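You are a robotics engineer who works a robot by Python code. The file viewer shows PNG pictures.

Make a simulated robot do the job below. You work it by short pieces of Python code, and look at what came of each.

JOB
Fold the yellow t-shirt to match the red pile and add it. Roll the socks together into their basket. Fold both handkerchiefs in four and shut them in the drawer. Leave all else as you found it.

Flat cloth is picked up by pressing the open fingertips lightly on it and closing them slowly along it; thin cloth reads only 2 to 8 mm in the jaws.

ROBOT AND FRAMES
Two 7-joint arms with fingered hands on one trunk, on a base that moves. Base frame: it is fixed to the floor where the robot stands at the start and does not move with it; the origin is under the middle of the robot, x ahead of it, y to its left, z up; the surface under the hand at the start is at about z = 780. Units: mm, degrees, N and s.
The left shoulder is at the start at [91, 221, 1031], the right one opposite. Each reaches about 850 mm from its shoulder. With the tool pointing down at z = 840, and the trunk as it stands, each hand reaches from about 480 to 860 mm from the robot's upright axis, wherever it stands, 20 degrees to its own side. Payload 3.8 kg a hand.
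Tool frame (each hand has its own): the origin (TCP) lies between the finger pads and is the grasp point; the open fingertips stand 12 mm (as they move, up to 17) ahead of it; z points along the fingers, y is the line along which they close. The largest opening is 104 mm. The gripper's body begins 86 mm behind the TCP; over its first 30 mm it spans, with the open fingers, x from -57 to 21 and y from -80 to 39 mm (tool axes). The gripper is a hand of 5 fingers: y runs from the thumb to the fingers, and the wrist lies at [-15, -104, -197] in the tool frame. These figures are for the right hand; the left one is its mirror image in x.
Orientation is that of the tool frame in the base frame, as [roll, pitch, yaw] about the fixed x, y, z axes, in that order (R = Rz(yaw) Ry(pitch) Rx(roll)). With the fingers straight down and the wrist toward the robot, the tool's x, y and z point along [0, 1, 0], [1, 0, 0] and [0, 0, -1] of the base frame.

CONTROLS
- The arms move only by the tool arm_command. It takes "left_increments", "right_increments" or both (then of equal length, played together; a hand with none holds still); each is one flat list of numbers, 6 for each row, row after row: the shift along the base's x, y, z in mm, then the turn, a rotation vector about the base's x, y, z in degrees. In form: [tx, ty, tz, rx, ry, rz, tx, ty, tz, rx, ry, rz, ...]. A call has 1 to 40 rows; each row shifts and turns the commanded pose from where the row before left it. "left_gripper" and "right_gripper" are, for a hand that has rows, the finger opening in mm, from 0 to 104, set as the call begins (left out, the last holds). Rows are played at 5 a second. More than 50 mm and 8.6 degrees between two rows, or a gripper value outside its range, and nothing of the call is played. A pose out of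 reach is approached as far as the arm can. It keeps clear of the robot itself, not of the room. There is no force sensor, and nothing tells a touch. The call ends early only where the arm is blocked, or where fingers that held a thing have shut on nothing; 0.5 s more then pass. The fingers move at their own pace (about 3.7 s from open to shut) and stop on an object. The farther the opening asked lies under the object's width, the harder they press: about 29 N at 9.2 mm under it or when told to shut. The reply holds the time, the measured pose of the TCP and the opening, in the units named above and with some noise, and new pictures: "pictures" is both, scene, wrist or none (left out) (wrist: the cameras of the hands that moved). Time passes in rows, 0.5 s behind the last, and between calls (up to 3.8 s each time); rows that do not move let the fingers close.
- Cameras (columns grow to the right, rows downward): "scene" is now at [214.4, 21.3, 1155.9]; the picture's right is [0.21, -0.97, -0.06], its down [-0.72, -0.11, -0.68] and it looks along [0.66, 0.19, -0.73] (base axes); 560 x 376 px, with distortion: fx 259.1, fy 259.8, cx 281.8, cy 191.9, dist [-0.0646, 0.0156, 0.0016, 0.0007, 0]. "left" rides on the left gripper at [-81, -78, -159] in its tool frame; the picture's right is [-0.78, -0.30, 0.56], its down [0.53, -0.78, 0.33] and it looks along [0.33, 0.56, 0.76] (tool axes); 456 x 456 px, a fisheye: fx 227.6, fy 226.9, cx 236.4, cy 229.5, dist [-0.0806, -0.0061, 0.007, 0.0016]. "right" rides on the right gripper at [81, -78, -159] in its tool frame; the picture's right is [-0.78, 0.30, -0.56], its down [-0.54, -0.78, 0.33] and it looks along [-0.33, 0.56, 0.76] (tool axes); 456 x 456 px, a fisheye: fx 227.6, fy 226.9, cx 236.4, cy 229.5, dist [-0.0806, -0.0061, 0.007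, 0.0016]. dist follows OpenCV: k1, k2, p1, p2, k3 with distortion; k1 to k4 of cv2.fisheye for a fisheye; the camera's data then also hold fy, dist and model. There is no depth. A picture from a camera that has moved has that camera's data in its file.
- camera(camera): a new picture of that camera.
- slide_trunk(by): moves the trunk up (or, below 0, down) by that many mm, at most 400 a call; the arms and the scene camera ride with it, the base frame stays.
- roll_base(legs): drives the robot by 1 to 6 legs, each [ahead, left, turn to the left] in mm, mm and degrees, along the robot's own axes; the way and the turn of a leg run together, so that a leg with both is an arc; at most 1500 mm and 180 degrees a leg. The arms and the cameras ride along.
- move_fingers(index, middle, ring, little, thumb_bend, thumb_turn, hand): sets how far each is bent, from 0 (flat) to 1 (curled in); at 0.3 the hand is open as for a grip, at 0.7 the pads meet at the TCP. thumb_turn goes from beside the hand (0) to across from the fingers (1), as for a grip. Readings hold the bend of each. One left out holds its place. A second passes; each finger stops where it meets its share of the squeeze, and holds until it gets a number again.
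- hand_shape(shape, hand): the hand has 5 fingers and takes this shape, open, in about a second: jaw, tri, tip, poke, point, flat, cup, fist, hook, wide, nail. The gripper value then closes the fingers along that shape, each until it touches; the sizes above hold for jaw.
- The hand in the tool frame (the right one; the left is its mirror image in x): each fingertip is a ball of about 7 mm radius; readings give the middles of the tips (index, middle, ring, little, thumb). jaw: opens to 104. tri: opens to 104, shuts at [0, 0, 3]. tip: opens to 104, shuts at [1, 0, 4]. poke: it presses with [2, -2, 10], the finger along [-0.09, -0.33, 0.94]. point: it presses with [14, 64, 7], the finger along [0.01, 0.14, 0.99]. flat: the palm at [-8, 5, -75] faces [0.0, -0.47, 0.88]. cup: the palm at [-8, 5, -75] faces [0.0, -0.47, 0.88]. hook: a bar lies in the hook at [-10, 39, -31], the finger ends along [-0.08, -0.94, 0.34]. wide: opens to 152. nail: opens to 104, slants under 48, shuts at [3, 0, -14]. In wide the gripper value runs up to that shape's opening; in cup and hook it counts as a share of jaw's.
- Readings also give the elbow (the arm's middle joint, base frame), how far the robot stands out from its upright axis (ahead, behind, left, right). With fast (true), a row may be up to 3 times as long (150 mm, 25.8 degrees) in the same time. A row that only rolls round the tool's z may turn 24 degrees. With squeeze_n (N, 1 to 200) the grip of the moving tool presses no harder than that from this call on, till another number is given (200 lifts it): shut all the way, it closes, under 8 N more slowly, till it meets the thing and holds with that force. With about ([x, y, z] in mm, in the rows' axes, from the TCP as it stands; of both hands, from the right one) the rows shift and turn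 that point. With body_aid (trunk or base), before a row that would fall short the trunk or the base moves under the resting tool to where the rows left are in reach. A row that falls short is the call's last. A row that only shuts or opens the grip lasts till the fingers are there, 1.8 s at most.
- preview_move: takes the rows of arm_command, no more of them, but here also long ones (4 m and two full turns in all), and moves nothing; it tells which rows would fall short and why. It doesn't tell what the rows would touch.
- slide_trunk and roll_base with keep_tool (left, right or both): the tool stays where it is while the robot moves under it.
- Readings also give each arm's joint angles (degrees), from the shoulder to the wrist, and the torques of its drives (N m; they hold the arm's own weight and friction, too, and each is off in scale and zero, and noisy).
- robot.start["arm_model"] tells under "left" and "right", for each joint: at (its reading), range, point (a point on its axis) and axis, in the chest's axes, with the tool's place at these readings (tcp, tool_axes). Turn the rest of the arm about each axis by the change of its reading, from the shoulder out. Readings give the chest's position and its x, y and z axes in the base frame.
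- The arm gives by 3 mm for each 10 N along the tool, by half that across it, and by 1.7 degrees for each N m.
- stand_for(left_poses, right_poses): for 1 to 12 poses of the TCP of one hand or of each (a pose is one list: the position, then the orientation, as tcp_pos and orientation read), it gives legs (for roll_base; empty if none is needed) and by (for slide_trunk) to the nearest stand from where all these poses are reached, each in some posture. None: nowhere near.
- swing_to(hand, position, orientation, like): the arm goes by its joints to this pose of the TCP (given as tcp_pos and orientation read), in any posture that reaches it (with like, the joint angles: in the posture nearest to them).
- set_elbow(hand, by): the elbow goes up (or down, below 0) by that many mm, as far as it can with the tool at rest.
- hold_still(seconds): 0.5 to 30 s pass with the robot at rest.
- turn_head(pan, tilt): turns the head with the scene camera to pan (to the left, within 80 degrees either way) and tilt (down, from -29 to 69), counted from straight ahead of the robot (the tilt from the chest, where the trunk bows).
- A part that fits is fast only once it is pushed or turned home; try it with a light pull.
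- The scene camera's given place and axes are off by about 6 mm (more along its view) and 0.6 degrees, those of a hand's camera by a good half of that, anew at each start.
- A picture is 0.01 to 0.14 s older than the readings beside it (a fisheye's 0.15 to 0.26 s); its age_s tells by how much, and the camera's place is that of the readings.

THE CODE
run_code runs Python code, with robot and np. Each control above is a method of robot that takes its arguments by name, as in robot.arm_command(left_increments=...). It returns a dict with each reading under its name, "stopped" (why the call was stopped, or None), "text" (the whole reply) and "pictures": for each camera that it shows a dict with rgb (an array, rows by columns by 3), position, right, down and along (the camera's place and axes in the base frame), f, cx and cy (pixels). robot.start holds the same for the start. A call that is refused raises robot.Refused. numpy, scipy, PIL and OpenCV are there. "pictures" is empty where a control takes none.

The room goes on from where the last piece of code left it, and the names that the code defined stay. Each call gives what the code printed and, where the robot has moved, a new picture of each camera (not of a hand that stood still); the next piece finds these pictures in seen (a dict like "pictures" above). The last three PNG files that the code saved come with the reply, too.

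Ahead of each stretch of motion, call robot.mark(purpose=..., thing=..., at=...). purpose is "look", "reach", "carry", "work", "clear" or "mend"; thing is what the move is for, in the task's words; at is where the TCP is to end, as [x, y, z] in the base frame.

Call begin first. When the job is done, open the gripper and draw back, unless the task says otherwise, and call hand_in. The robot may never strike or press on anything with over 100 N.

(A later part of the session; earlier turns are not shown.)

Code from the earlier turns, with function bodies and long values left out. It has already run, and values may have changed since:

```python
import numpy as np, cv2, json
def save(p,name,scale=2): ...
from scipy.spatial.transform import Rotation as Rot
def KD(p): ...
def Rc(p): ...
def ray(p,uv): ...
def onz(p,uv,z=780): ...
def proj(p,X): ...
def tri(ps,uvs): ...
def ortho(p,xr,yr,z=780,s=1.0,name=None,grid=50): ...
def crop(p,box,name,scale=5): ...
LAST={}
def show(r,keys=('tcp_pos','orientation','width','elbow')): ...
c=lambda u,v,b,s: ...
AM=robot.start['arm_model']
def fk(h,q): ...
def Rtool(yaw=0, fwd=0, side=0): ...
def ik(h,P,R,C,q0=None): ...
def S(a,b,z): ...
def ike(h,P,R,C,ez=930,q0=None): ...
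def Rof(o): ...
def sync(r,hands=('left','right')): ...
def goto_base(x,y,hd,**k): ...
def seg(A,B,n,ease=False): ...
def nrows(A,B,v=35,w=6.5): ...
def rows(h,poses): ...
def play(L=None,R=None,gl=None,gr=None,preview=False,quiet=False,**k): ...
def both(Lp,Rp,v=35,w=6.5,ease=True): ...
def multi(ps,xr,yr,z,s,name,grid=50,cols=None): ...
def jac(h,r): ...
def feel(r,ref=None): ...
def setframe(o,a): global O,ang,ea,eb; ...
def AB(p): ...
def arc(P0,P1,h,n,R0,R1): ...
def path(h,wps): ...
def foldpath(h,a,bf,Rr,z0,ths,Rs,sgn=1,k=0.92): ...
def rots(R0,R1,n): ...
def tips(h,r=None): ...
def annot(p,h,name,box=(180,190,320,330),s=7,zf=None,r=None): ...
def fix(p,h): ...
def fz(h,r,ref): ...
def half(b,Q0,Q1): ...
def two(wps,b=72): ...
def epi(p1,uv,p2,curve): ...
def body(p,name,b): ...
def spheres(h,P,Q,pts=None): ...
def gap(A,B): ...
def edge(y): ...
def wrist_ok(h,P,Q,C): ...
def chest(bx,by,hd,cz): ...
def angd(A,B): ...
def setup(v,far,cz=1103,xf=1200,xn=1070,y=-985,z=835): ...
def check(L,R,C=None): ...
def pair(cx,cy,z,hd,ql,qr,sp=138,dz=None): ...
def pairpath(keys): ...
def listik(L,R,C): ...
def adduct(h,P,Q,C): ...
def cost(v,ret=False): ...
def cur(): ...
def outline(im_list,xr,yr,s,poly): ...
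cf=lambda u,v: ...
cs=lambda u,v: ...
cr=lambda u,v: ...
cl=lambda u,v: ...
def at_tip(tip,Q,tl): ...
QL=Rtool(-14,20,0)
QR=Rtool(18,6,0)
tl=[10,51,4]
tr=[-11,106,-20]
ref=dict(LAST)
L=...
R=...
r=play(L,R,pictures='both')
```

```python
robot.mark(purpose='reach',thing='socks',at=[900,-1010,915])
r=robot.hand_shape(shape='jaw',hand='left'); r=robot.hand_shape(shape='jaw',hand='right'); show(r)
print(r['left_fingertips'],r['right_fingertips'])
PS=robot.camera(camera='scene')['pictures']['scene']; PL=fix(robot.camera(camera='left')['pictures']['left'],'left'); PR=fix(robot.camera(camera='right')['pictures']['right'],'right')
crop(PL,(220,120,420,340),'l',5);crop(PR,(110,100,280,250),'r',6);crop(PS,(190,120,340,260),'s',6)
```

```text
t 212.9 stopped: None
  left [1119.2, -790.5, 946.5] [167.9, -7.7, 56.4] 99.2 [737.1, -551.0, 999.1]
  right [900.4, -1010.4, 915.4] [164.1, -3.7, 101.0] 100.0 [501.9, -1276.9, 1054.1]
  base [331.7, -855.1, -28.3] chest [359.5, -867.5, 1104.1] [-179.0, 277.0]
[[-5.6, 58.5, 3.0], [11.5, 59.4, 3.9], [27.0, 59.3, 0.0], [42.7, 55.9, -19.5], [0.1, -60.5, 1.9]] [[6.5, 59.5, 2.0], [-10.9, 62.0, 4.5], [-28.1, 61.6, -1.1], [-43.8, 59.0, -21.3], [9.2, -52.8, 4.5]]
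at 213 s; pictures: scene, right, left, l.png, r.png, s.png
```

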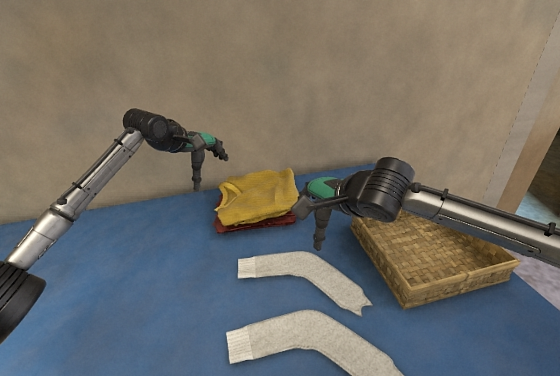

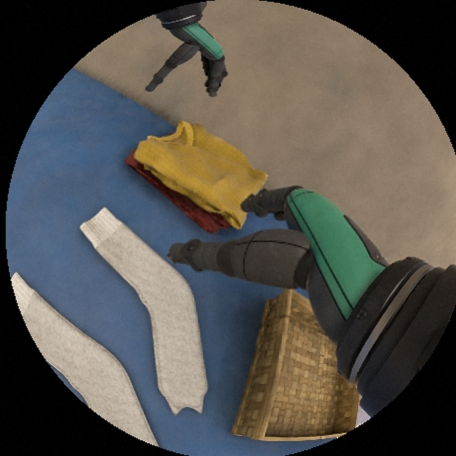

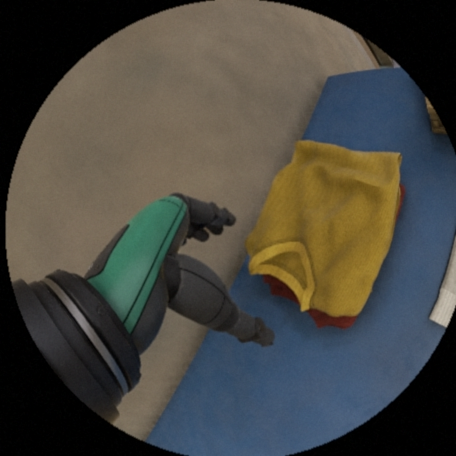

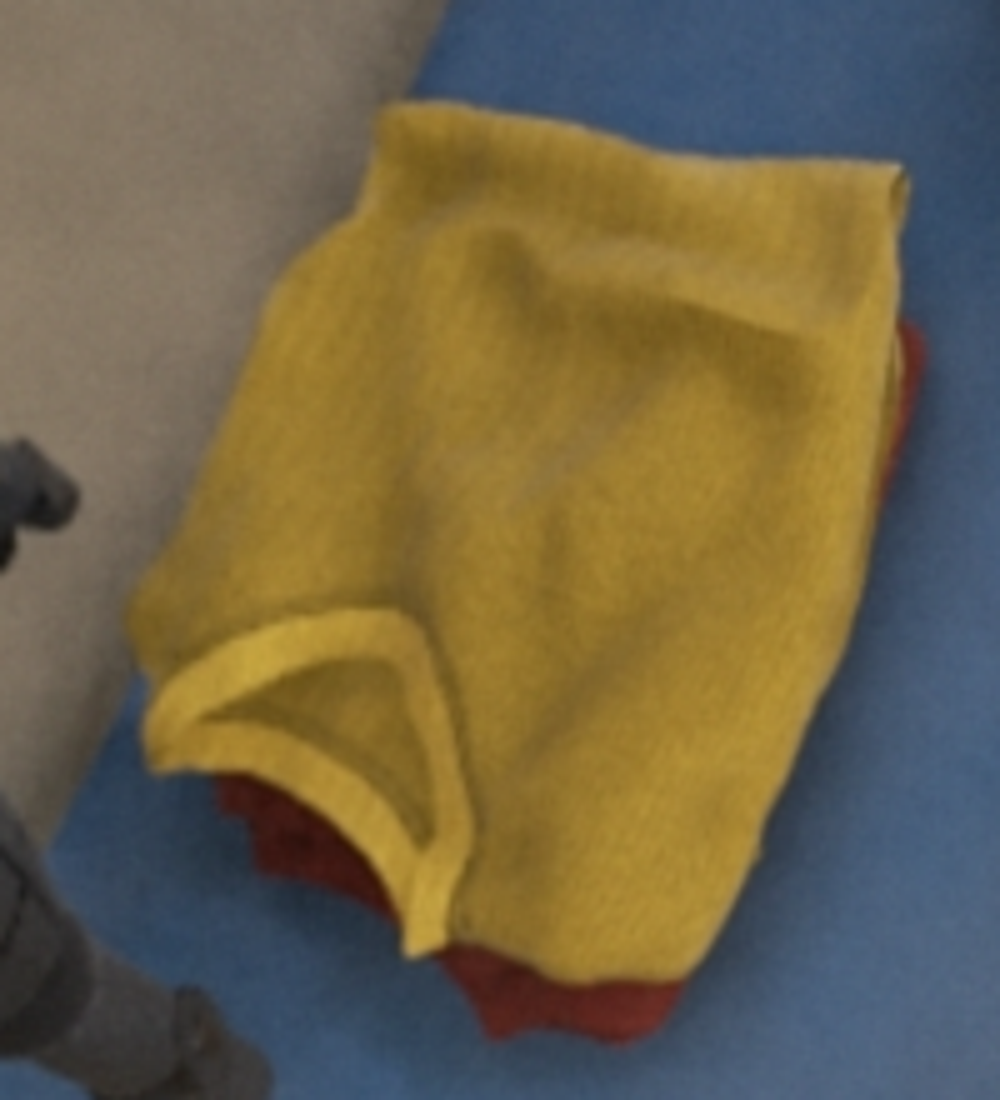

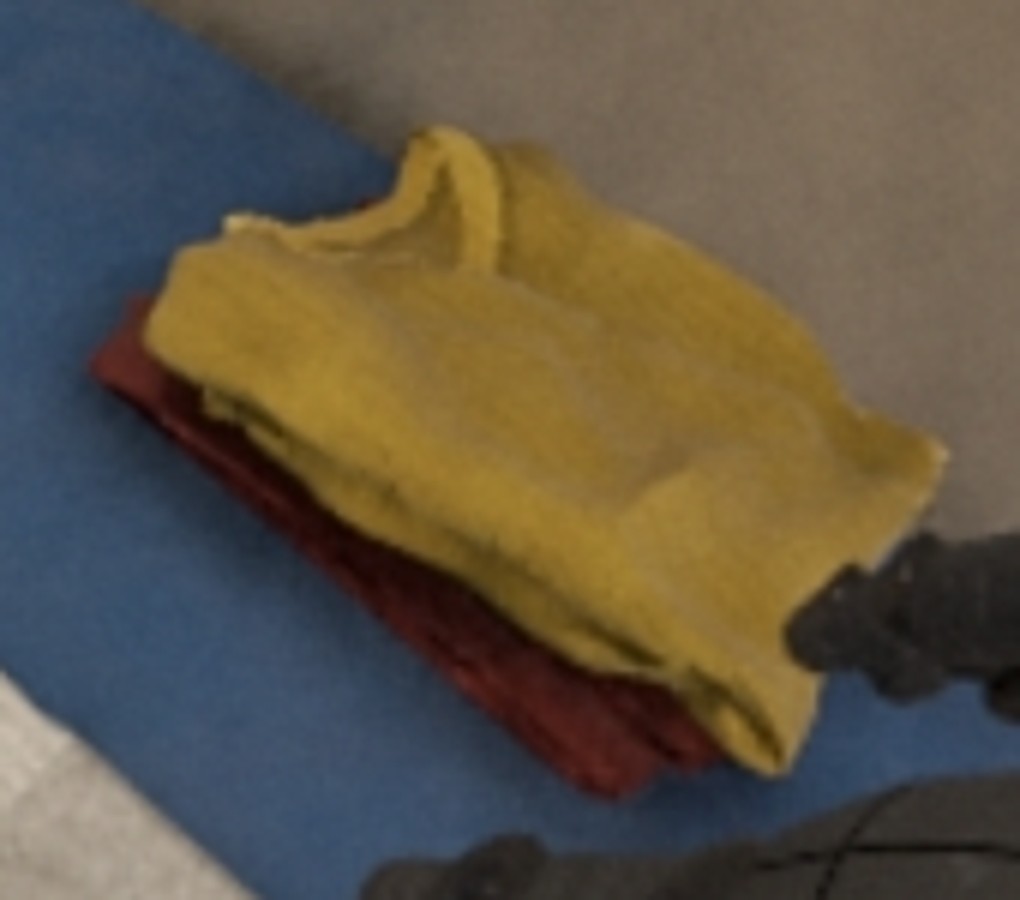

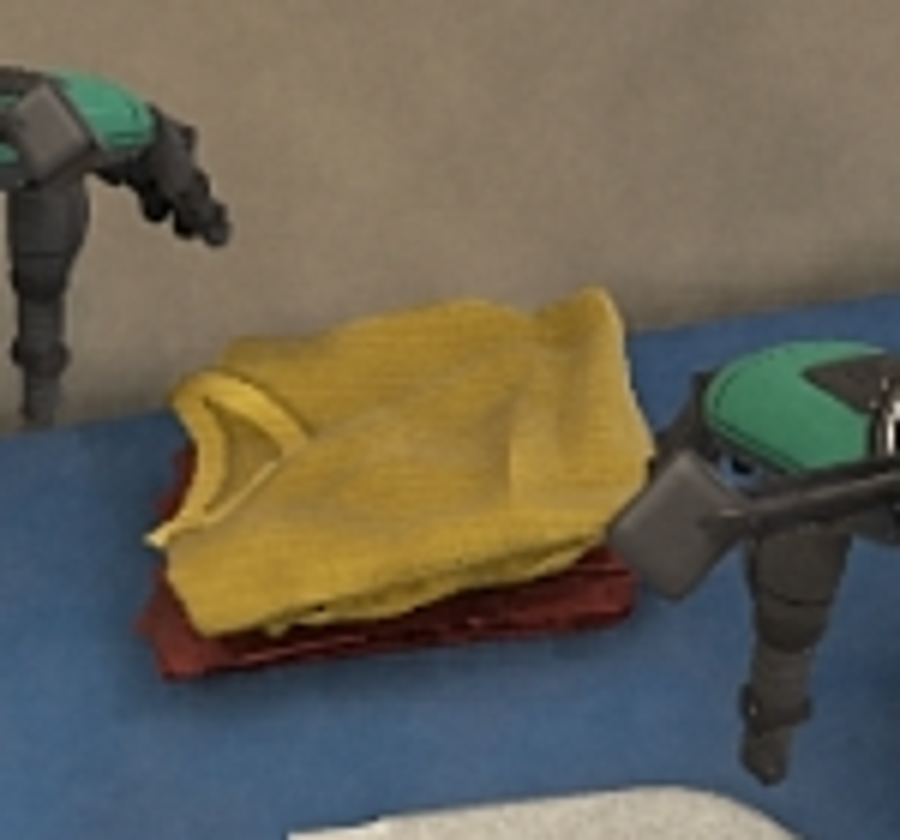

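```python
cl=lambda u,v:c(u,v,(220,120),5); cr=lambda u,v:c(u,v,(110,100),6); cs=lambda u,v:c(u,v,(190,120),6)
for n,a,b,s_ in [('far sh',(128,612),(535,145),(232,342)),('collar far',(152,765),(420,130),(178,392)),('collar near',(408,953),(227,218),(148,541)),('near sh',(690,975),(146,345),(205,636)),('near fold',(905,170),(780,772),None),('far fold',(380,108),(945,455),(598,288)),('far bump',(275,285),(800,320),(470,300))]:
    X,e=tri([PL,PR],[cl(*a),cr(*b)]); print(n,X.round(),e, None if s_ is None else tri([PL,PS],[cl(*a),cs(*s_)])[0].round())
```

```text
far sh [1257. -820.  850.] [1.2, 1.2] [1263. -821.  845.]
collar far [1225. -784.  839.] [2.8, 2.8] [1222. -788.  842.]
collar near [1124. -776.  821.] [2.1, 2.1] [1121. -778.  823.]
near sh [1051. -805.  817.] [2.3, 2.3] [1050. -807.  818.]
near fold [ 1063. -1026.   830.] [0.8, 0.8] None
far fold [ 1264. -1025.   850.] [1.0, 1.0] [ 1262. -1024.   850.]
far bump [1274. -946.  849.] [3.4, 3.4] [1294. -954.  834.]
at 213 s; pictures: none, as the robot has not moved
```

```python
sync(LAST); C=(np.array(LAST['chest position']),np.array(LAST['chest axes']).T)
tl2=[11,59,4]
for cz in (1104,1070,1040):
  Cc=chest(331.7,-855.1,-28.3,cz)
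  for yaw,fw in [(-15,20),(-20,25),(-20,32),(-25,30)]:
    Q=Rtool(yaw,fw,0); P=at_tip([1296,-940,828],Q,tl2); q,e,pts=ik('left',P,Q,Cc,LAST['left_joint angles'])
    print(cz,yaw,fw,P.round(),q.round(),round(e),round(wrist_ok('left',P,Q,Cc)),pts[3].round(), (P+Q@[-93,7,-55]).round())
multi([PL,PR,PS],(1000,1350),(-1080,-730),845,1.5,'m')
```

```text
1104 -15 20 [1238. -936.  812.] [ 85.  15. -47.  11.  35. -24.  16.] 6 -14 [ 769. -779. 1033.] [ 1202. -1023.   866.]
1104 -20 25 [1240. -931.  807.] [ 82.  16. -37.  11.  43. -17.  -2.] 1 -9 [ 770. -769. 1023.] [ 1193. -1013.   859.]
1104 -20 32 [1243. -932.  800.] [ 74.  17. -28.  20.  28. -12.   6.] 0 -5 [ 763. -752.  989.] [ 1190. -1012.   850.]
1104 -25 30 [1243. -928.  802.] [ 79.  17. -28.  11.  68. -14. -37.] 1 -9 [ 770. -759. 1013.] [ 1184. -1003.   853.]
1070 -15 20 [1238. -936.  812.] [ 81.  23. -39.  34.  25. -37.  23.] 0 5 [ 784. -739.  971.] [ 1202. -1023.   866.]
1070 -20 25 [1240. -931.  807.] [ 75.  24. -32.  39.  27. -32.  14.] 0 11 [ 777. -723.  948.] [ 1193. -1013.   859.]
1070 -20 32 [1243. -932.  800.] [ 69.  23. -25.  43.  18. -24.  16.] 0 16 [ 766. -719.  923.] [ 1190. -1012.   850.]
1070 -25 30 [1243. -928.  802.] [ 71.  26. -29.  40.  38. -24.   0.] 0 12 [ 773. -711.  937.] [ 1184. -1003.   853.]
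1040 -15 20 [1238. -936.  812.] [ 80.  26. -34.  45.  23. -45.  23.] 0 20 [ 792. -725.  929.] [ 1202. -1023.   866.]
1040 -20 25 [1240. -931.  807.] [ 75.  28. -30.  49.  26. -39.  16.] 0 27 [ 786. -708.  911.] [ 1193. -1013.   859.]
1040 -20 32 [1243. -932.  800.] [ 69.  27. -25.  53.  18. -31.  19.] 0 34 [ 774. -705.  886.] [ 1190. -1012.   850.]
1040 -25 30 [1243. -928.  802.] [ 71.  30. -28.  51.  34. -31.   6.] 0 29 [ 780. -696.  899.] [ 1184. -1003.   853.]
at 213 s; pictures: m.png
```

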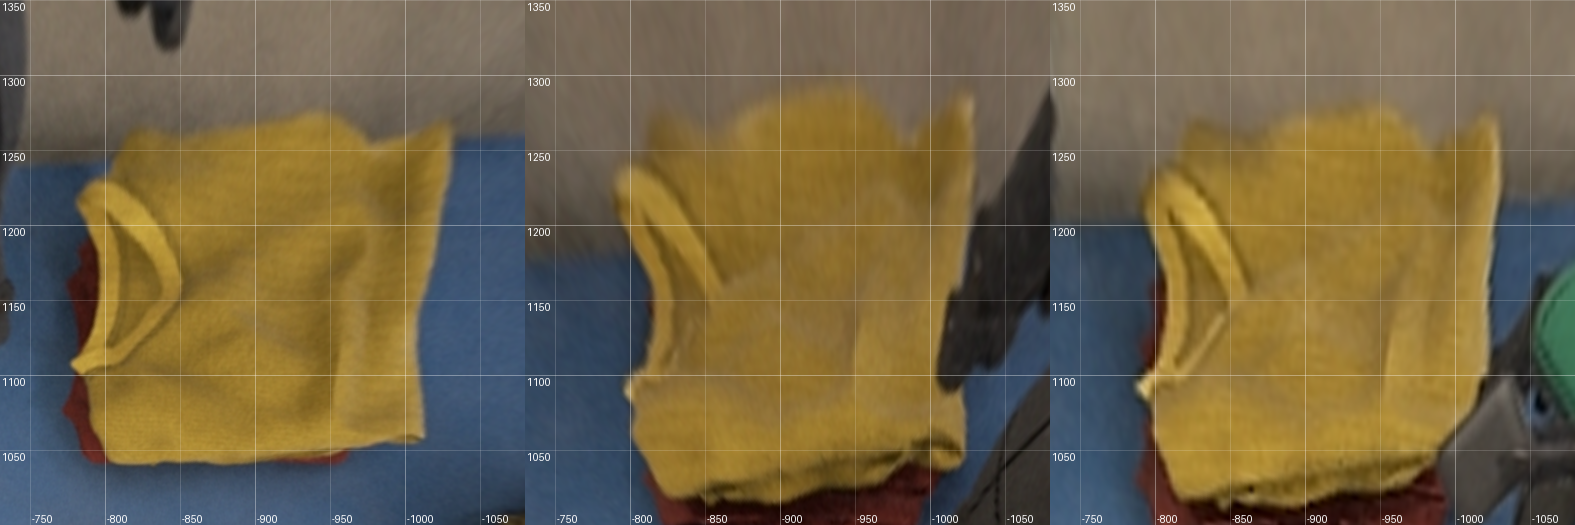

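```python
robot.mark(purpose='look',thing='socks',at=[900,-1010,915])
r=robot.turn_head(pan=12,tilt=50); PS=r['pictures']['scene']
multi([PS,PR],(560,1060),(-1250,-750),783,1.7,'m')
for h in('left','right'): print(h,AM[h]['range'])
```

```text
left [[-66.0, 170.0], [-23.0, 147.0], [-147.0, 147.0], [2.0, 144.0], [-164.0, 164.0], [-115.0, 115.0], [-172.0, 172.0]]
right [[-66.0, 170.0], [-23.0, 147.0], [-147.0, 147.0], [2.0, 144.0], [-164.0, 164.0], [-115.0, 115.0], [-172.0, 172.0]]
at 214 s; pictures: scene, right, m.png
```

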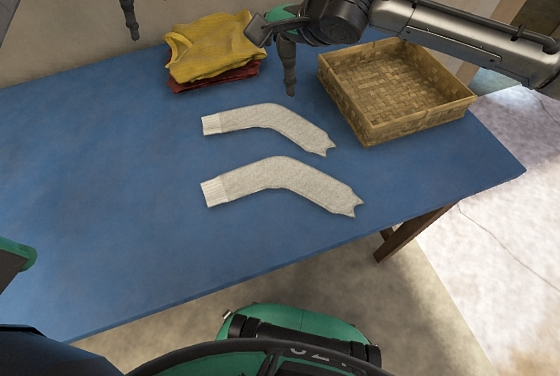

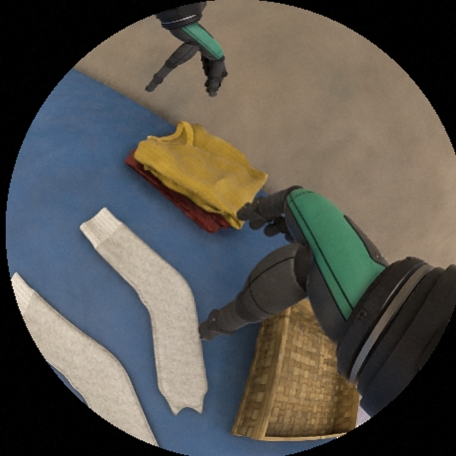

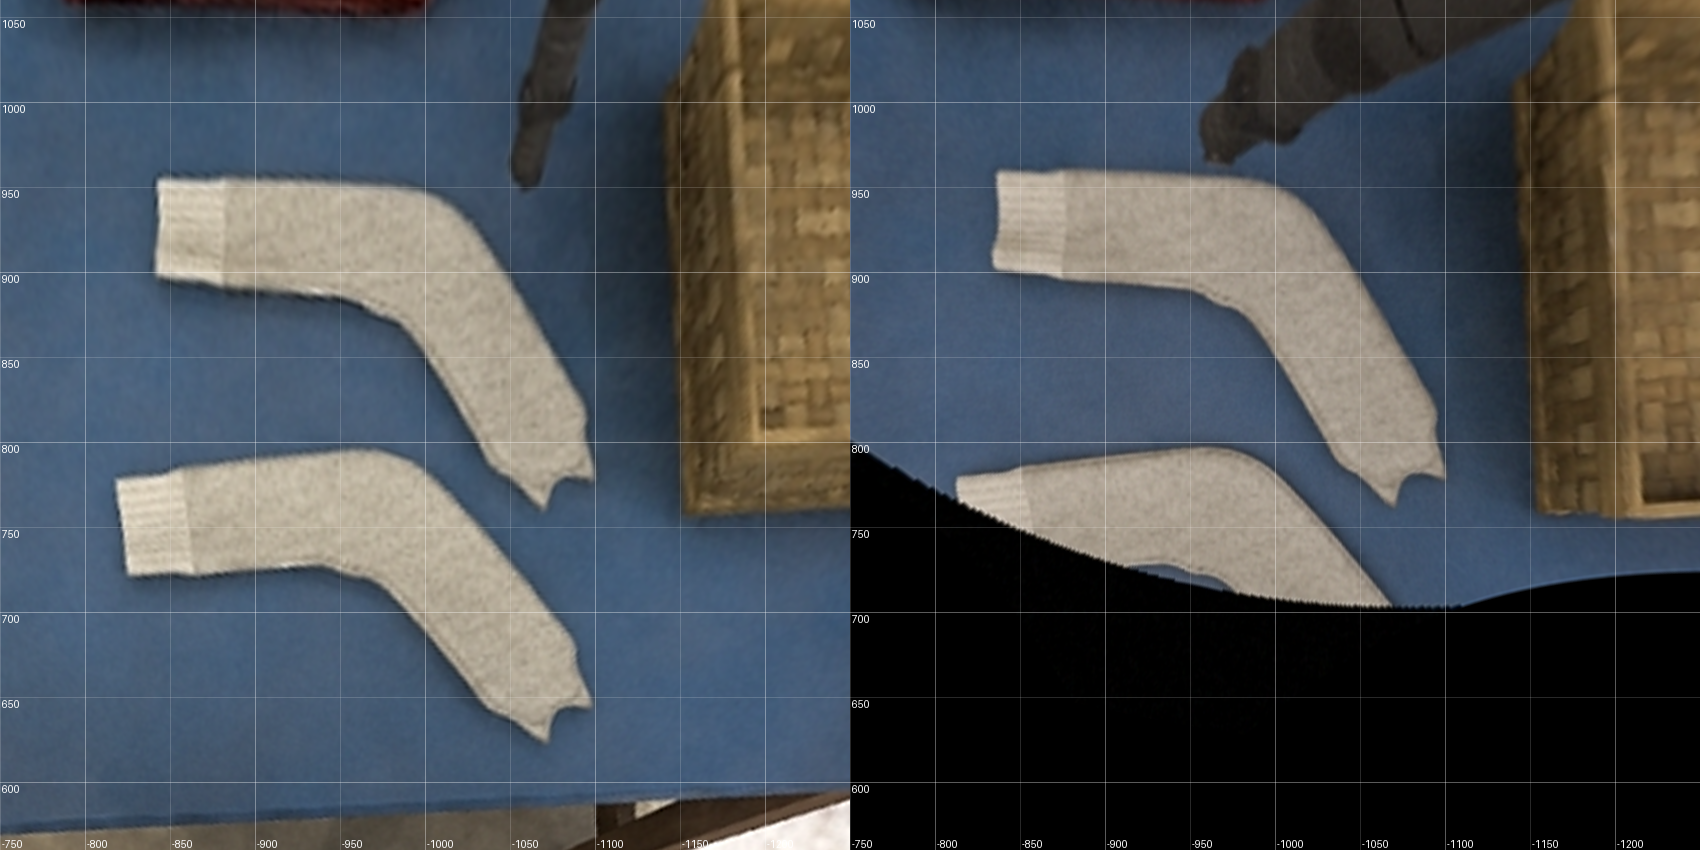

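```python
import itertools,time
LP=[([929,-860,793],Rtool(-93,1,0)),([840,-850,920],Rtool(-88,1,0)),([750,-828,796],Rtool(-84,1,0))]
RP=[([802,-1065,795],Rtool(32,1,0)),([676,-1050,798],Rtool(40,1,0)),
    ([700,-1030,805],Rtool(40,42,0)),([745,-985,810],Rtool(50,-45,0)),([745,-985,810],Rtool(65,42,0)),([760,-920,815],Rtool(85,-45,0)),([760,-920,815],Rtool(92,42,0)),([755,-850,815],Rtool(95,-45,0)),([880,-1260,815],Rtool(30,10,0))]
res=[]
for bx,by,hd,cz in itertools.product([150,200,250,300],[-1100,-1050,-1000,-950,-900],[-25,-10,5,20],[1100,1200,1280]):
    Cc=chest(bx,by,hd,cz)
    w=min([wrist_ok('left',P,Q,Cc) for P,Q in LP]+[wrist_ok('right',P,Q,Cc) for P,Q in RP])
    if w<15: continue
    ad=max([adduct('left',P,Q,Cc) for P,Q in LP]+[adduct('right',P,Q,Cc) for P,Q in RP])
    wm=max([wrist_ok('left',P,Q,Cc) for P,Q in LP]+[wrist_ok('right',P,Q,Cc) for P,Q in RP])
    res.append((round(wm),bx,by,hd,cz,round(w),round(ad)))
for x in sorted(res)[:25]: print(x)
print(len(res))
```

```text
(321, 300, -950, -10, 1100, 24, 33)
(325, 300, -900, -10, 1100, 56, 20)
2
at 214 s; pictures: none, as the robot has not moved
```

```python
def ev(bx,by,hd,cz,LP,RP):
    Cc=chest(bx,by,hd,cz); print('---',bx,by,hd,cz)
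    for h,PP in(('left',LP),('right',RP)):
        q=LAST[h+'_joint angles']
        for P,Q in PP:
            q,e,pts=ik(h,P,Q,Cc,q); print(h[0],P,q.round(),'e',round(e),'w',round(wrist_ok(h,P,Q,Cc)),'ad',round(adduct(h,P,Q,Cc)),'el',pts[3].round())
ev(300,-900,-10,1100,LP,RP); ev(280,-880,-15,1180,LP,RP); ev(331,-855,-28,1180,LP,RP)
```

```text
--- 300 -900 -10 1100
l [929, -860, 793] [ 63.  25. -35.  64.  77. -85. -64.] e 0 w 60 ad -32 el [ 649. -626.  943.]
l [840, -850, 920] [ 59.  37. -27.  99.  82. -94. -36.] e 0 w 168 ad -51 el [ 628. -567.  948.]
l [750, -828, 796] [ 28.  48. -21. 120.  76. -77. -35.] e 0 w 253 ad -65 el [ 523. -500.  905.]
r [802, -1065, 795] [ 87.  51. -90. 111.  61. -47.  26.] e 0 w 214 ad -45 el [  492. -1369.  1040.]
r [676, -1050, 798] [ 84.  65. -93. 136.  53. -48.  30.] e 0 w 325 ad -59 el [  426. -1403.  1046.]
r [700, -1030, 805] [  6.  62. -33. 132.  24.  -5.  19.] e 0 w 308 ad -68 el [  294. -1377.   938.]
r [745, -985, 810] [  72.    8.  -64.   81.   57. -112.    3.] e 0 w 107 ad -6 el [  585. -1187.   960.]
r [745, -985, 810] [ 12.  10.  -7. 111.  80. -70. -64.] e 0 w 215 ad -53 el [  351. -1182.   804.]
r [760, -920, 815] [  72.   -6.  -65.   74.   49. -112.  -28.] e 0 w 84 ad 7 el [  592. -1117.   961.]
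r [760, -920, 815] [ 33.   1. -14.  86.  85. -91. -74.] e 0 w 121 ad -31 el [  460. -1150.   830.]
r [755, -850, 815] [  75.  -18.  -69.   63.   49. -108.  -34.] e 0 w 56 ad 20 el [  592. -1060.   980.]
r [880, -1260, 815] [ 42.  25.  -3.  85.  54. -77. -36.] e 0 w 118 ad -55 el [  465. -1279.   879.]
--- 280 -880 -15 1180
l [929, -860, 793] [ 61.  18. -30.  38.  72. -78. -80.] e 0 w 11 ad -22 el [ 635. -668. 1032.]
l [840, -850, 920] [ 46.  34. -23.  90.  74. -89. -46.] e 0 w 136 ad -49 el [ 591. -577.  999.]
l [750, -828, 796] [ 17.  40. -19. 106.  68. -73. -45.] e 0 w 196 ad -59 el [ 492. -522.  954.]
r [802, -1065, 795] [ 77.  36. -94.  87.  67. -36.  11.] e 0 w 124 ad -30 el [  457. -1309.  1088.]
r [676, -1050, 798] [ 73.  52. -96. 115.  55. -38.  18.] e 0 w 230 ad -47 el [  387. -1358.  1092.]
r [700, -1030, 805] [ 41.  56. -77. 108.  54.  12.  -5.] e 0 w 201 ad -51 el [  312. -1353.  1026.]
r [745, -985, 810] [ 78.  -2. -88.  55.  72. -89.  -8.] e 0 w 38 ad 7 el [  541. -1140.  1082.]
r [745, -985, 810] [ 27.  25. -36.  83. 110. -52. -85.] e 0 w 112 ad -35 el [  349. -1241.   929.]
r [760, -920, 815] [ 73. -15. -80.  47.  57. -92. -39.] e 0 w 24 ad 20 el [  536. -1072.  1068.]
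r [760, -920, 815] [ 45.   2. -30.  48.  99. -85. -97.] e 0 w 25 ad -9 el [  462. -1152.   963.]
r [755, -850, 815] [ 76. -20. -90.  48.  66. -87. -41.] e 18 w 4 ad 35 el [  537. -1046.  1085.]
r [880, -1260, 815] [ 61.  31. -50.  50.  89. -49. -49.] e 0 w 29 ad -30 el [  447. -1289.  1038.]
--- 331 -855 -28 1180
l [929, -860, 793] [ 36.  45. -27.  79.  82. -70. -60.] e 0 w 99 ad -54 el [ 678. -567.  998.]
l [840, -850, 920] [ 23.  61. -14. 114.  86. -72. -32.] e 0 w 228 ad -74 el [ 653. -489. 1044.]
l [750, -828, 796] [-13.  63.  -6. 125.  71. -51. -29.] e 0 w 278 ad -79 el [ 578. -444. 1037.]
r [802, -1065, 795] [ 76.  27. -93.  86.  71. -38.   2.] e 0 w 122 ad -22 el [  439. -1286.  1077.]
r [676, -1050, 798] [ 73.  46. -96. 114.  61. -39.   7.] e 0 w 227 ad -40 el [  359. -1333.  1082.]
r [700, -1030, 805] [  61.   51. -101.  106.   49.   17.    5.] e 0 w 194 ad -46 el [  314. -1332.  1051.]
r [745, -985, 810] [  84.   -9. -101.   59.   82.  -84.   -8.] e 0 w 47 ad 14 el [  543. -1135.  1107.]
r [745, -985, 810] [ 35.  25. -51.  81. 118. -53. -89.] e 0 w 107 ad -27 el [  349. -1229.   943.]
r [760, -920, 815] [ 76. -19. -92.  55.  67. -89. -37.] e 0 w 39 ad 25 el [  543. -1078.  1080.]
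r [760, -920, 815] [ 48.  -2. -45.  47. 107. -85. -99.] e 0 w 24 ad 0 el [  463. -1142.   971.]
r [755, -850, 815] [ 71. -20. -90.  64.  59. -90. -39.] e 31 w 22 ad 37 el [  536. -1070.  1062.]
r [880, -1260, 815] [ 64.  17. -48.  42.  85. -54. -58.] e 0 w 15 ad -16 el [  457. -1245.  1039.]
at 214 s; pictures: none, as the robot has not moved
```

```python
def pz(P,Q): return [float(x) for x in P]+[float(x) for x in Rot.from_matrix(Q).as_euler('xyz',degrees=True)]
RP2=[([802,-1065,795],Rtool(32,1,0)),([676,-1050,798],Rtool(40,1,0)),([664,-1060,797],Rtool(40,10,0)),
    ([705,-1025,805],Rtool(40,35,0)),([745,-985,810],Rtool(50,-40,0)),([745,-985,810],Rtool(65,35,0)),([760,-920,815],Rtool(85,-40,0)),([760,-920,815],Rtool(92,35,0)),([757,-875,815],Rtool(95,-40,0)),([870,-1250,815],Rtool(30,10,0))]
for a,b in [(LP,RP2[:3]),(LP,RP2),(None,RP2[2:])]:
    k=dict(right_poses=[pz(*x) for x in b]); 
    if a: k['left_poses']=[pz(*x) for x in a]
    print(robot.stand_for(**k)['text'])
ev(260,-1000,-5,1130,LP,RP2); ev(240,-1080,10,1200,[],RP2[2:])
```

```text
legs: []
by: 0.0
legs: [[0.0, 75.0, 0.0]]
by: 0.0
legs: [[0.0, 0.0, 15.0]]
by: 0.0
--- 260 -1000 -5 1130
l [929, -860, 793] [ 83.  12. -40.  11.  80. -84. -97.] e 3 w -11 ad -9 el [ 625. -770. 1060.]
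l [840, -850, 920] [ 64.  38. -33.  80.  87. -93. -56.] e 0 w 101 ad -46 el [ 560. -636. 1003.]
l [750, -828, 796] [ 34.  52. -28. 101.  87. -75. -55.] e 0 w 175 ad -62 el [ 460. -573.  961.]
r [802, -1065, 795] [ 84.  37. -93.  99.  53. -48.  37.] e 0 w 167 ad -31 el [  528. -1396.  1053.]
r [676, -1050, 798] [ 81.  47. -95. 124.  42. -53.  45.] e 0 w 272 ad -41 el [  491. -1435.  1048.]
r [664, -1060, 797] [ 74.  55. -94. 131.  27. -45.  51.] e 0 w 301 ad -49 el [  452. -1461.  1037.]
r [705, -1025, 805] [ 46.  52. -75. 124. -15. -27.  67.] e 0 w 270 ad -47 el [  405. -1448.   963.]
r [745, -985, 810] [ 75.  -3. -69.  62.  58. -99.   3.] e 0 w 53 ad 6 el [  570. -1207.  1011.]
r [745, -985, 810] [ 26.  23. -34. 103.  76. -45. -49.] e 0 w 182 ad -38 el [  391. -1332.   866.]
r [760, -920, 815] [ 79. -20. -71.  42.  57. -94. -32.] e 0 w 15 ad 24 el [  561. -1122.  1040.]
r [760, -920, 815] [ 42.   2. -30.  72.  85. -74. -74.] e 0 w 80 ad -17 el [  476. -1237.   889.]
r [757, -875, 815] [ 88. -20. -90.  46.  77. -85. -34.] e 22 w -5 ad 40 el [  569. -1121.  1070.]
r [870, -1250, 815] [ 67.  52. -67.  88.  74. -39.  -5.] e 0 w 126 ad -49 el [  455. -1454.  1025.]
--- 240 -1080 10 1200
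r [664, -1060, 797] [ 60.  51. -95. 120.   9. -47.  68.] e 0 w 253 ad -45 el [  516. -1468.  1076.]
r [705, -1025, 805] [ 45.  48. -86. 111. -39. -38.  97.] e 0 w 214 ad -42 el [  487. -1460.  1029.]
r [745, -985, 810] [ 70.  -4. -71.  41.  59. -86.   2.] e 0 w 14 ad 8 el [  568. -1200.  1081.]
r [745, -985, 810] [ 21.  27. -38.  92.  80. -26. -53.] e 0 w 141 ad -36 el [  430. -1389.   945.]
r [760, -920, 815] [ 78. -20. -90.  20.  77. -77. -33.] e 19 w -29 ad 30 el [  541. -1122.  1118.]
r [760, -920, 815] [  64.   -7.  -33.    5.  109.  -70. -111.] e 41 w 44 ad -16 el [  560. -1196.  1066.]
r [757, -875, 815] [ 78. -20. -90.  26.  75. -76. -37.] e 42 w -53 ad 33 el [  541. -1122.  1118.]
r [870, -1250, 815] [ 49.  57. -61.  87.  58. -30.  12.] e 0 w 125 ad -54 el [  487. -1496.  1076.]
at 214 s; pictures: scene
```

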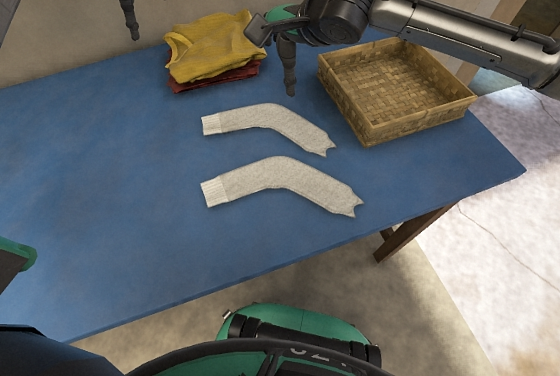

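```python
robot.mark(purpose='reach',thing='socks',at=[929,-860,792])
sync(LAST); QL=Rtool(-93,1,0); QR=Rtool(32,1,0)
L=path('left',[([985,-835,900],Rtool(-72,6,3),6),([929,-860,825],QL,4)])
R=path('right',[([830,-1050,880],Rtool(25,6,1),6),([802,-1062,825],QR,4)])
check(L,R); r=play(L,R,preview=True)
if 'every row' in r['text']:
    r=play(L,R,gl=28,gr=28,pictures='both')
    PL=fix(r['pictures']['left'],'left');PR=fix(r['pictures']['right'],'right')
    annot(PL,'left','l',box=(170,180,330,340),s=6,zf=783);annot(PR,'right','r',box=(150,180,310,340),s=6,zf=783)
    multi([PL,PR],(580,1020),(-1150,-750),783,1.8,'m')
```

```text
gaps [187, 196, 203, 209, 197, 186, 174, 162, 151, 140] min elbow z [ 963 1043] ik err 0
every row is in reach
left fingertips at the last pose, as now bent (base frame): [[920.0, -918.0, 822.0], [937.0, -919.0, 821.0], [953.0, -920.0, 825.0], [969.0, -918.0, 844.0], [932.0, -800.0, 821.0]]
right fingertips at the last pose, as now bent (base frame): [[848.0, -1026.0, 823.0], [858.0, -1040.0, 822.0], [868.0, -1054.0, 826.0], [871.0, -1068.0, 843.0], [752.0, -1093.0, 821.0]]
t 216.7 stopped: None
  left [928.4, -859.4, 824.2] [179.3, 0.1, -3.1] 29.0 [710.0, -532.9, 967.0]
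  right [802.5, -1062.2, 824.7] [179.0, 0.0, 122.1] 27.3 [450.0, -1320.9, 1046.9]
  base [331.7, -855.1, -28.3] chest [359.7, -867.7, 1104.0] [-179.0, 277.0]
at 217 s; pictures: scene, right, left, l.png, r.png, m.png
```

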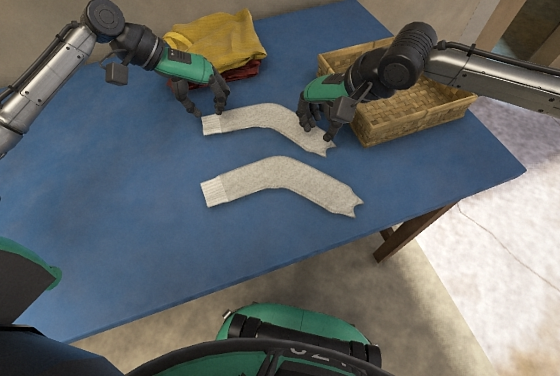

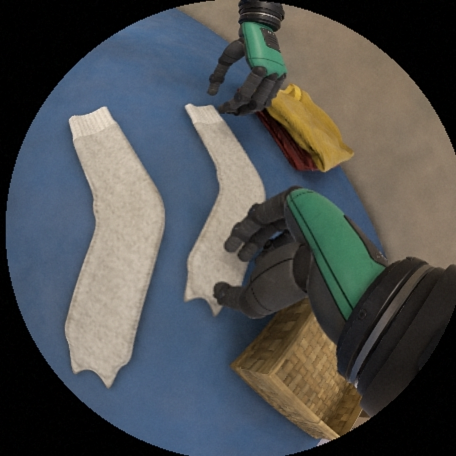

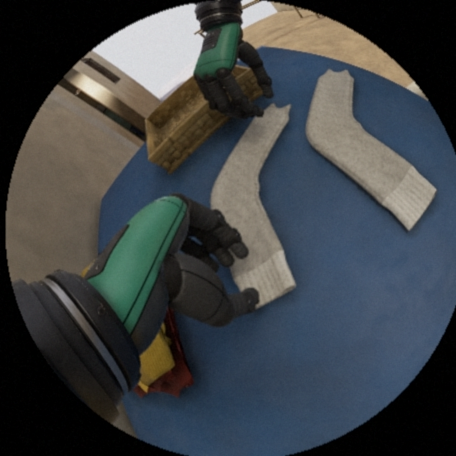

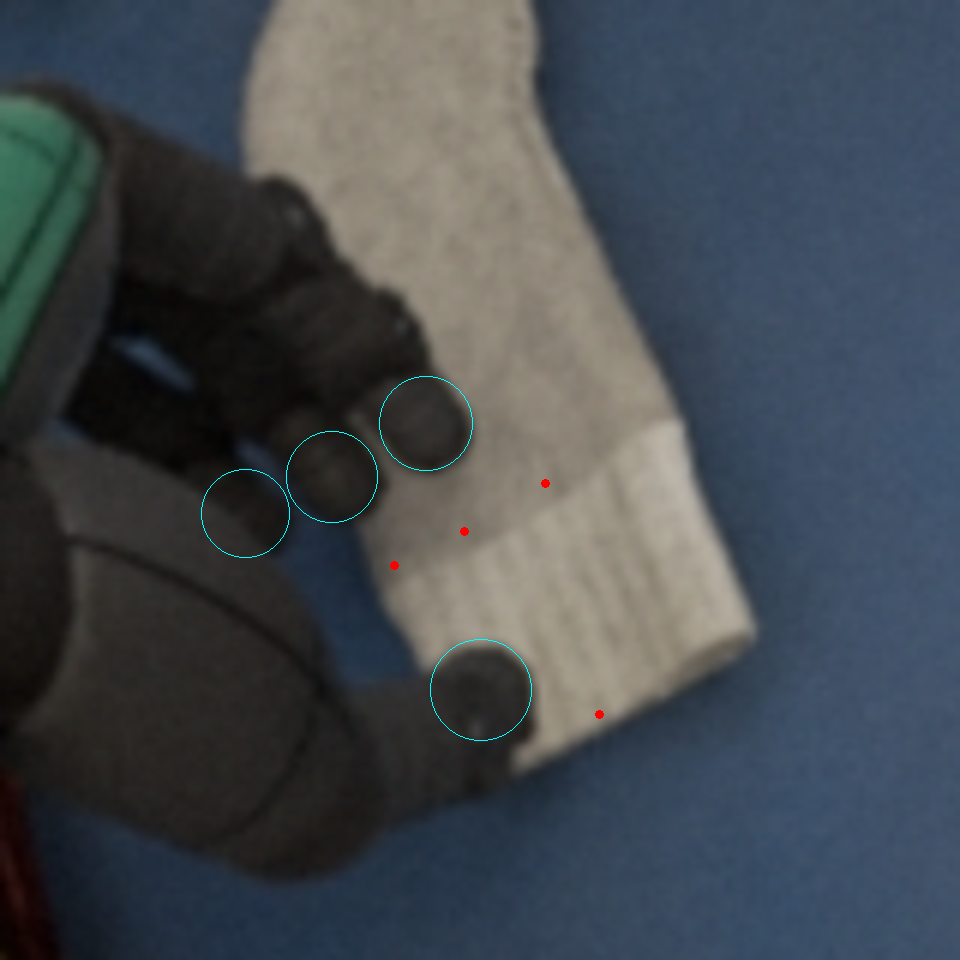

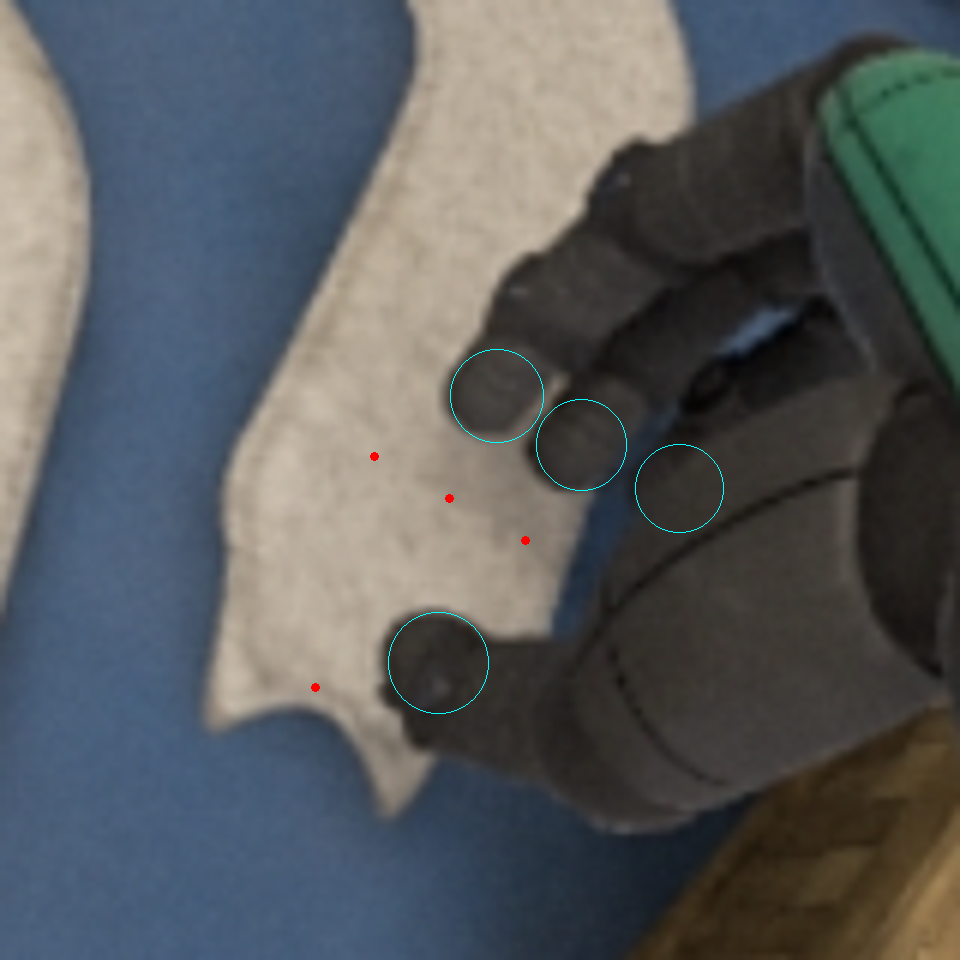

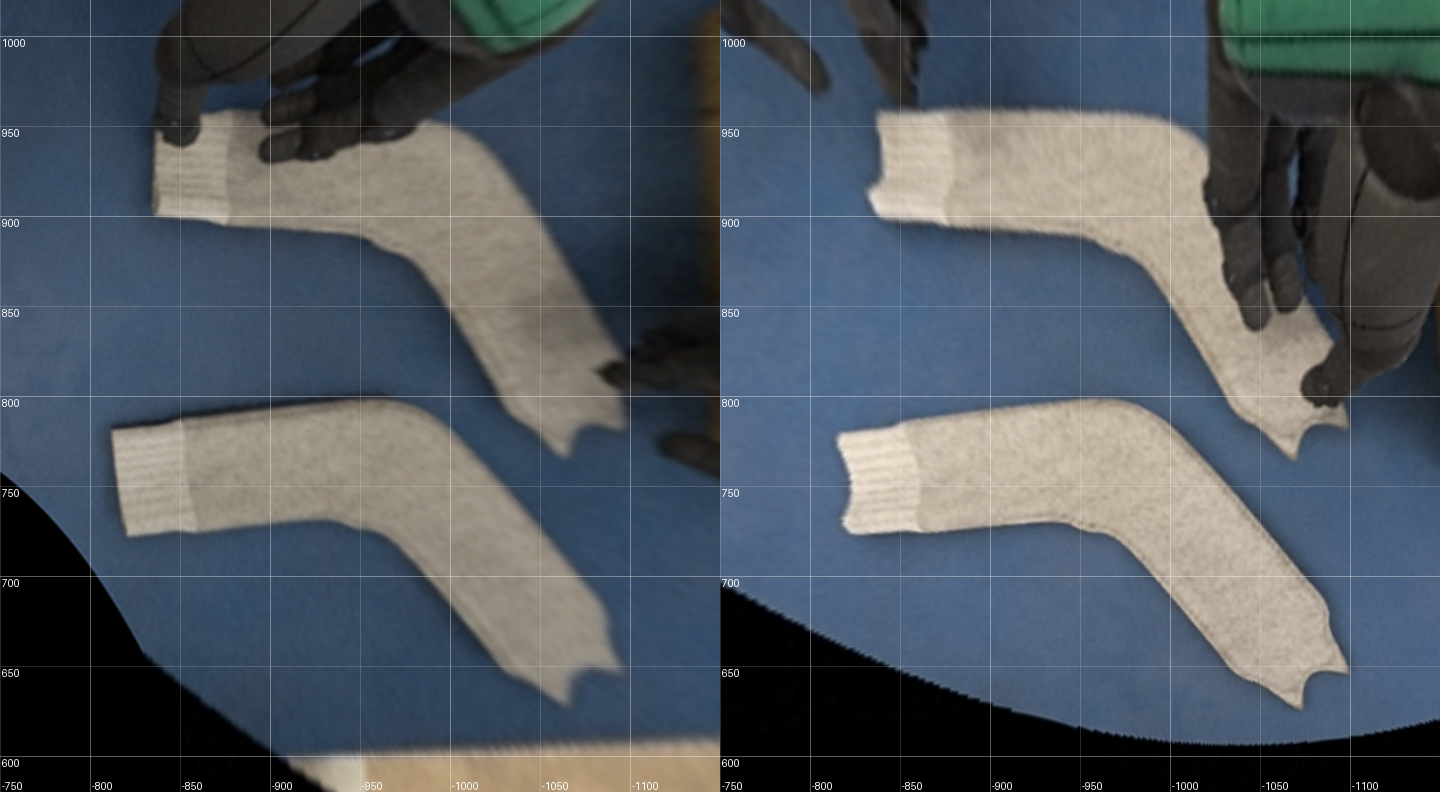

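```python
ref=dict(LAST)
L=path('left',[([928,-861,802],QL,1),([928,-861,791.5],QL,2)])
R=path('right',[([804,-1061,804],QR,1),([804,-1061,793],QR,2)])
r=play(L,R,pictures='wrist'); feel(r,ref)
```

```text
t 217.6 stopped: None
  left [927.2, -860.6, 793.4] [179.2, 0.0, -3.0] 29.3 [705.0, -536.1, 957.0]
  right [804.2, -1060.5, 796.7] [178.7, 0.1, 122.1] 27.8 [452.1, -1315.8, 1033.0]
  base [331.7, -855.1, -28.3] chest [358.2, -867.1, 1104.1] [-179.0, 277.0]
left cmd [ 928.  -861.   791.5] err [-0.8  0.4  1.9] w 29.3 tipz [  3.9   2.5  -0.2 -11.9   2.6] tau [7.47, 5.01, 5.58, 2.14, 0.2, 0.21, 0.02] F~[ 0.2 -0.1  3.3]
right cmd [  804. -1061.   793.] err [0.2 0.5 3.7] w 27.8 tipz [  4.1   4.8  -0.4 -12.3   2.9] tau [9.28, 1.4, 3.99, 1.65, -0.28, 0.16, -0.06] F~[-0.5 -0.5  8.4]
at 218 s; pictures: scene, right, left
```

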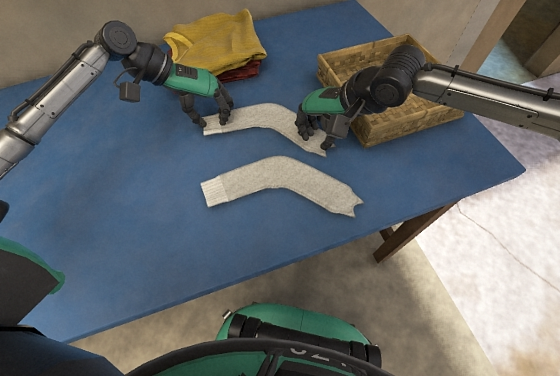

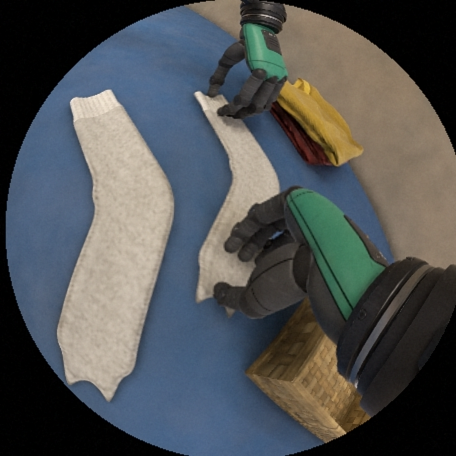

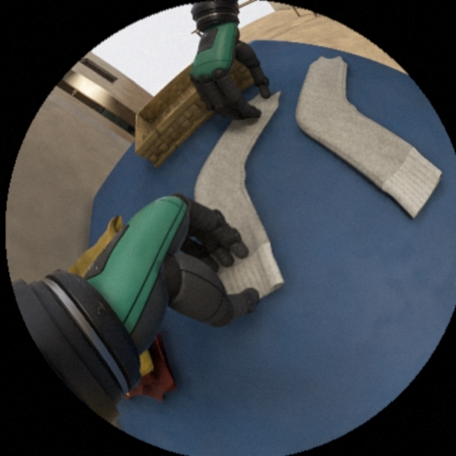

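```python
hd=lambda a:np.array([np.cos(np.radians(a)),np.sin(np.radians(a)),0])
PLp=np.array([928,-861,790.5])+11*hd(-93); PRp=np.array([804,-1061,794])+11*hd(32)
L=path('left',[(PLp,QL,5),(PLp,QL,2)]); R=path('right',[(PRp,QR,5),(PRp,QR,2)])
r=play(L,R,gl=0,gr=0,quiet=True); feel(r,ref)
robot.mark(purpose='carry',thing='socks',at=[750,-840,800])
L=path('left',[(PLp+[-2,-2,35],QL,3)]); R=path('right',[(PRp+[0,2,33],QR,3)])
r=play(L,R,pictures='both')
crop(r['pictures']['scene'],(170,60,380,230),'s',5);crop(r['pictures']['left'],(170,80,360,340),'l',4);crop(r['pictures']['right'],(140,80,330,340),'r',4)
```

```text
left cmd [ 927.4 -872.   790.5] err [-0.5  0.4  3.8] w 0.0 tipz [  4.5   4.   -0.4 -13.    4. ] tau [5.85, 4.47, 4.4, 1.84, 0.12, 0.21, 0.0] F~[0.3 1.2 6.7]
right cmd [  813.3 -1055.2   794. ] err [0.2 1.1 3.4] w 0.0 tipz [  4.9   3.9   0.2 -12.5   3.1] tau [10.69, 1.07, 4.82, 1.33, -0.21, 0.23, -0.09] F~[-0.  -0.   5.9]
t 221.3 stopped: None
  left [925.0, -873.4, 825.3] [179.2, 0.1, -3.0] 0.0 [713.1, -542.1, 963.0]
  right [813.7, -1052.6, 826.5] [179.0, 0.0, 122.1] 0.0 [461.9, -1312.1, 1046.9]
  base [331.7, -855.1, -28.3] chest [359.1, -867.1, 1104.4] [-179.0, 277.0]
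at 221 s; pictures: scene, right, left, s.png, l.png, r.png
```

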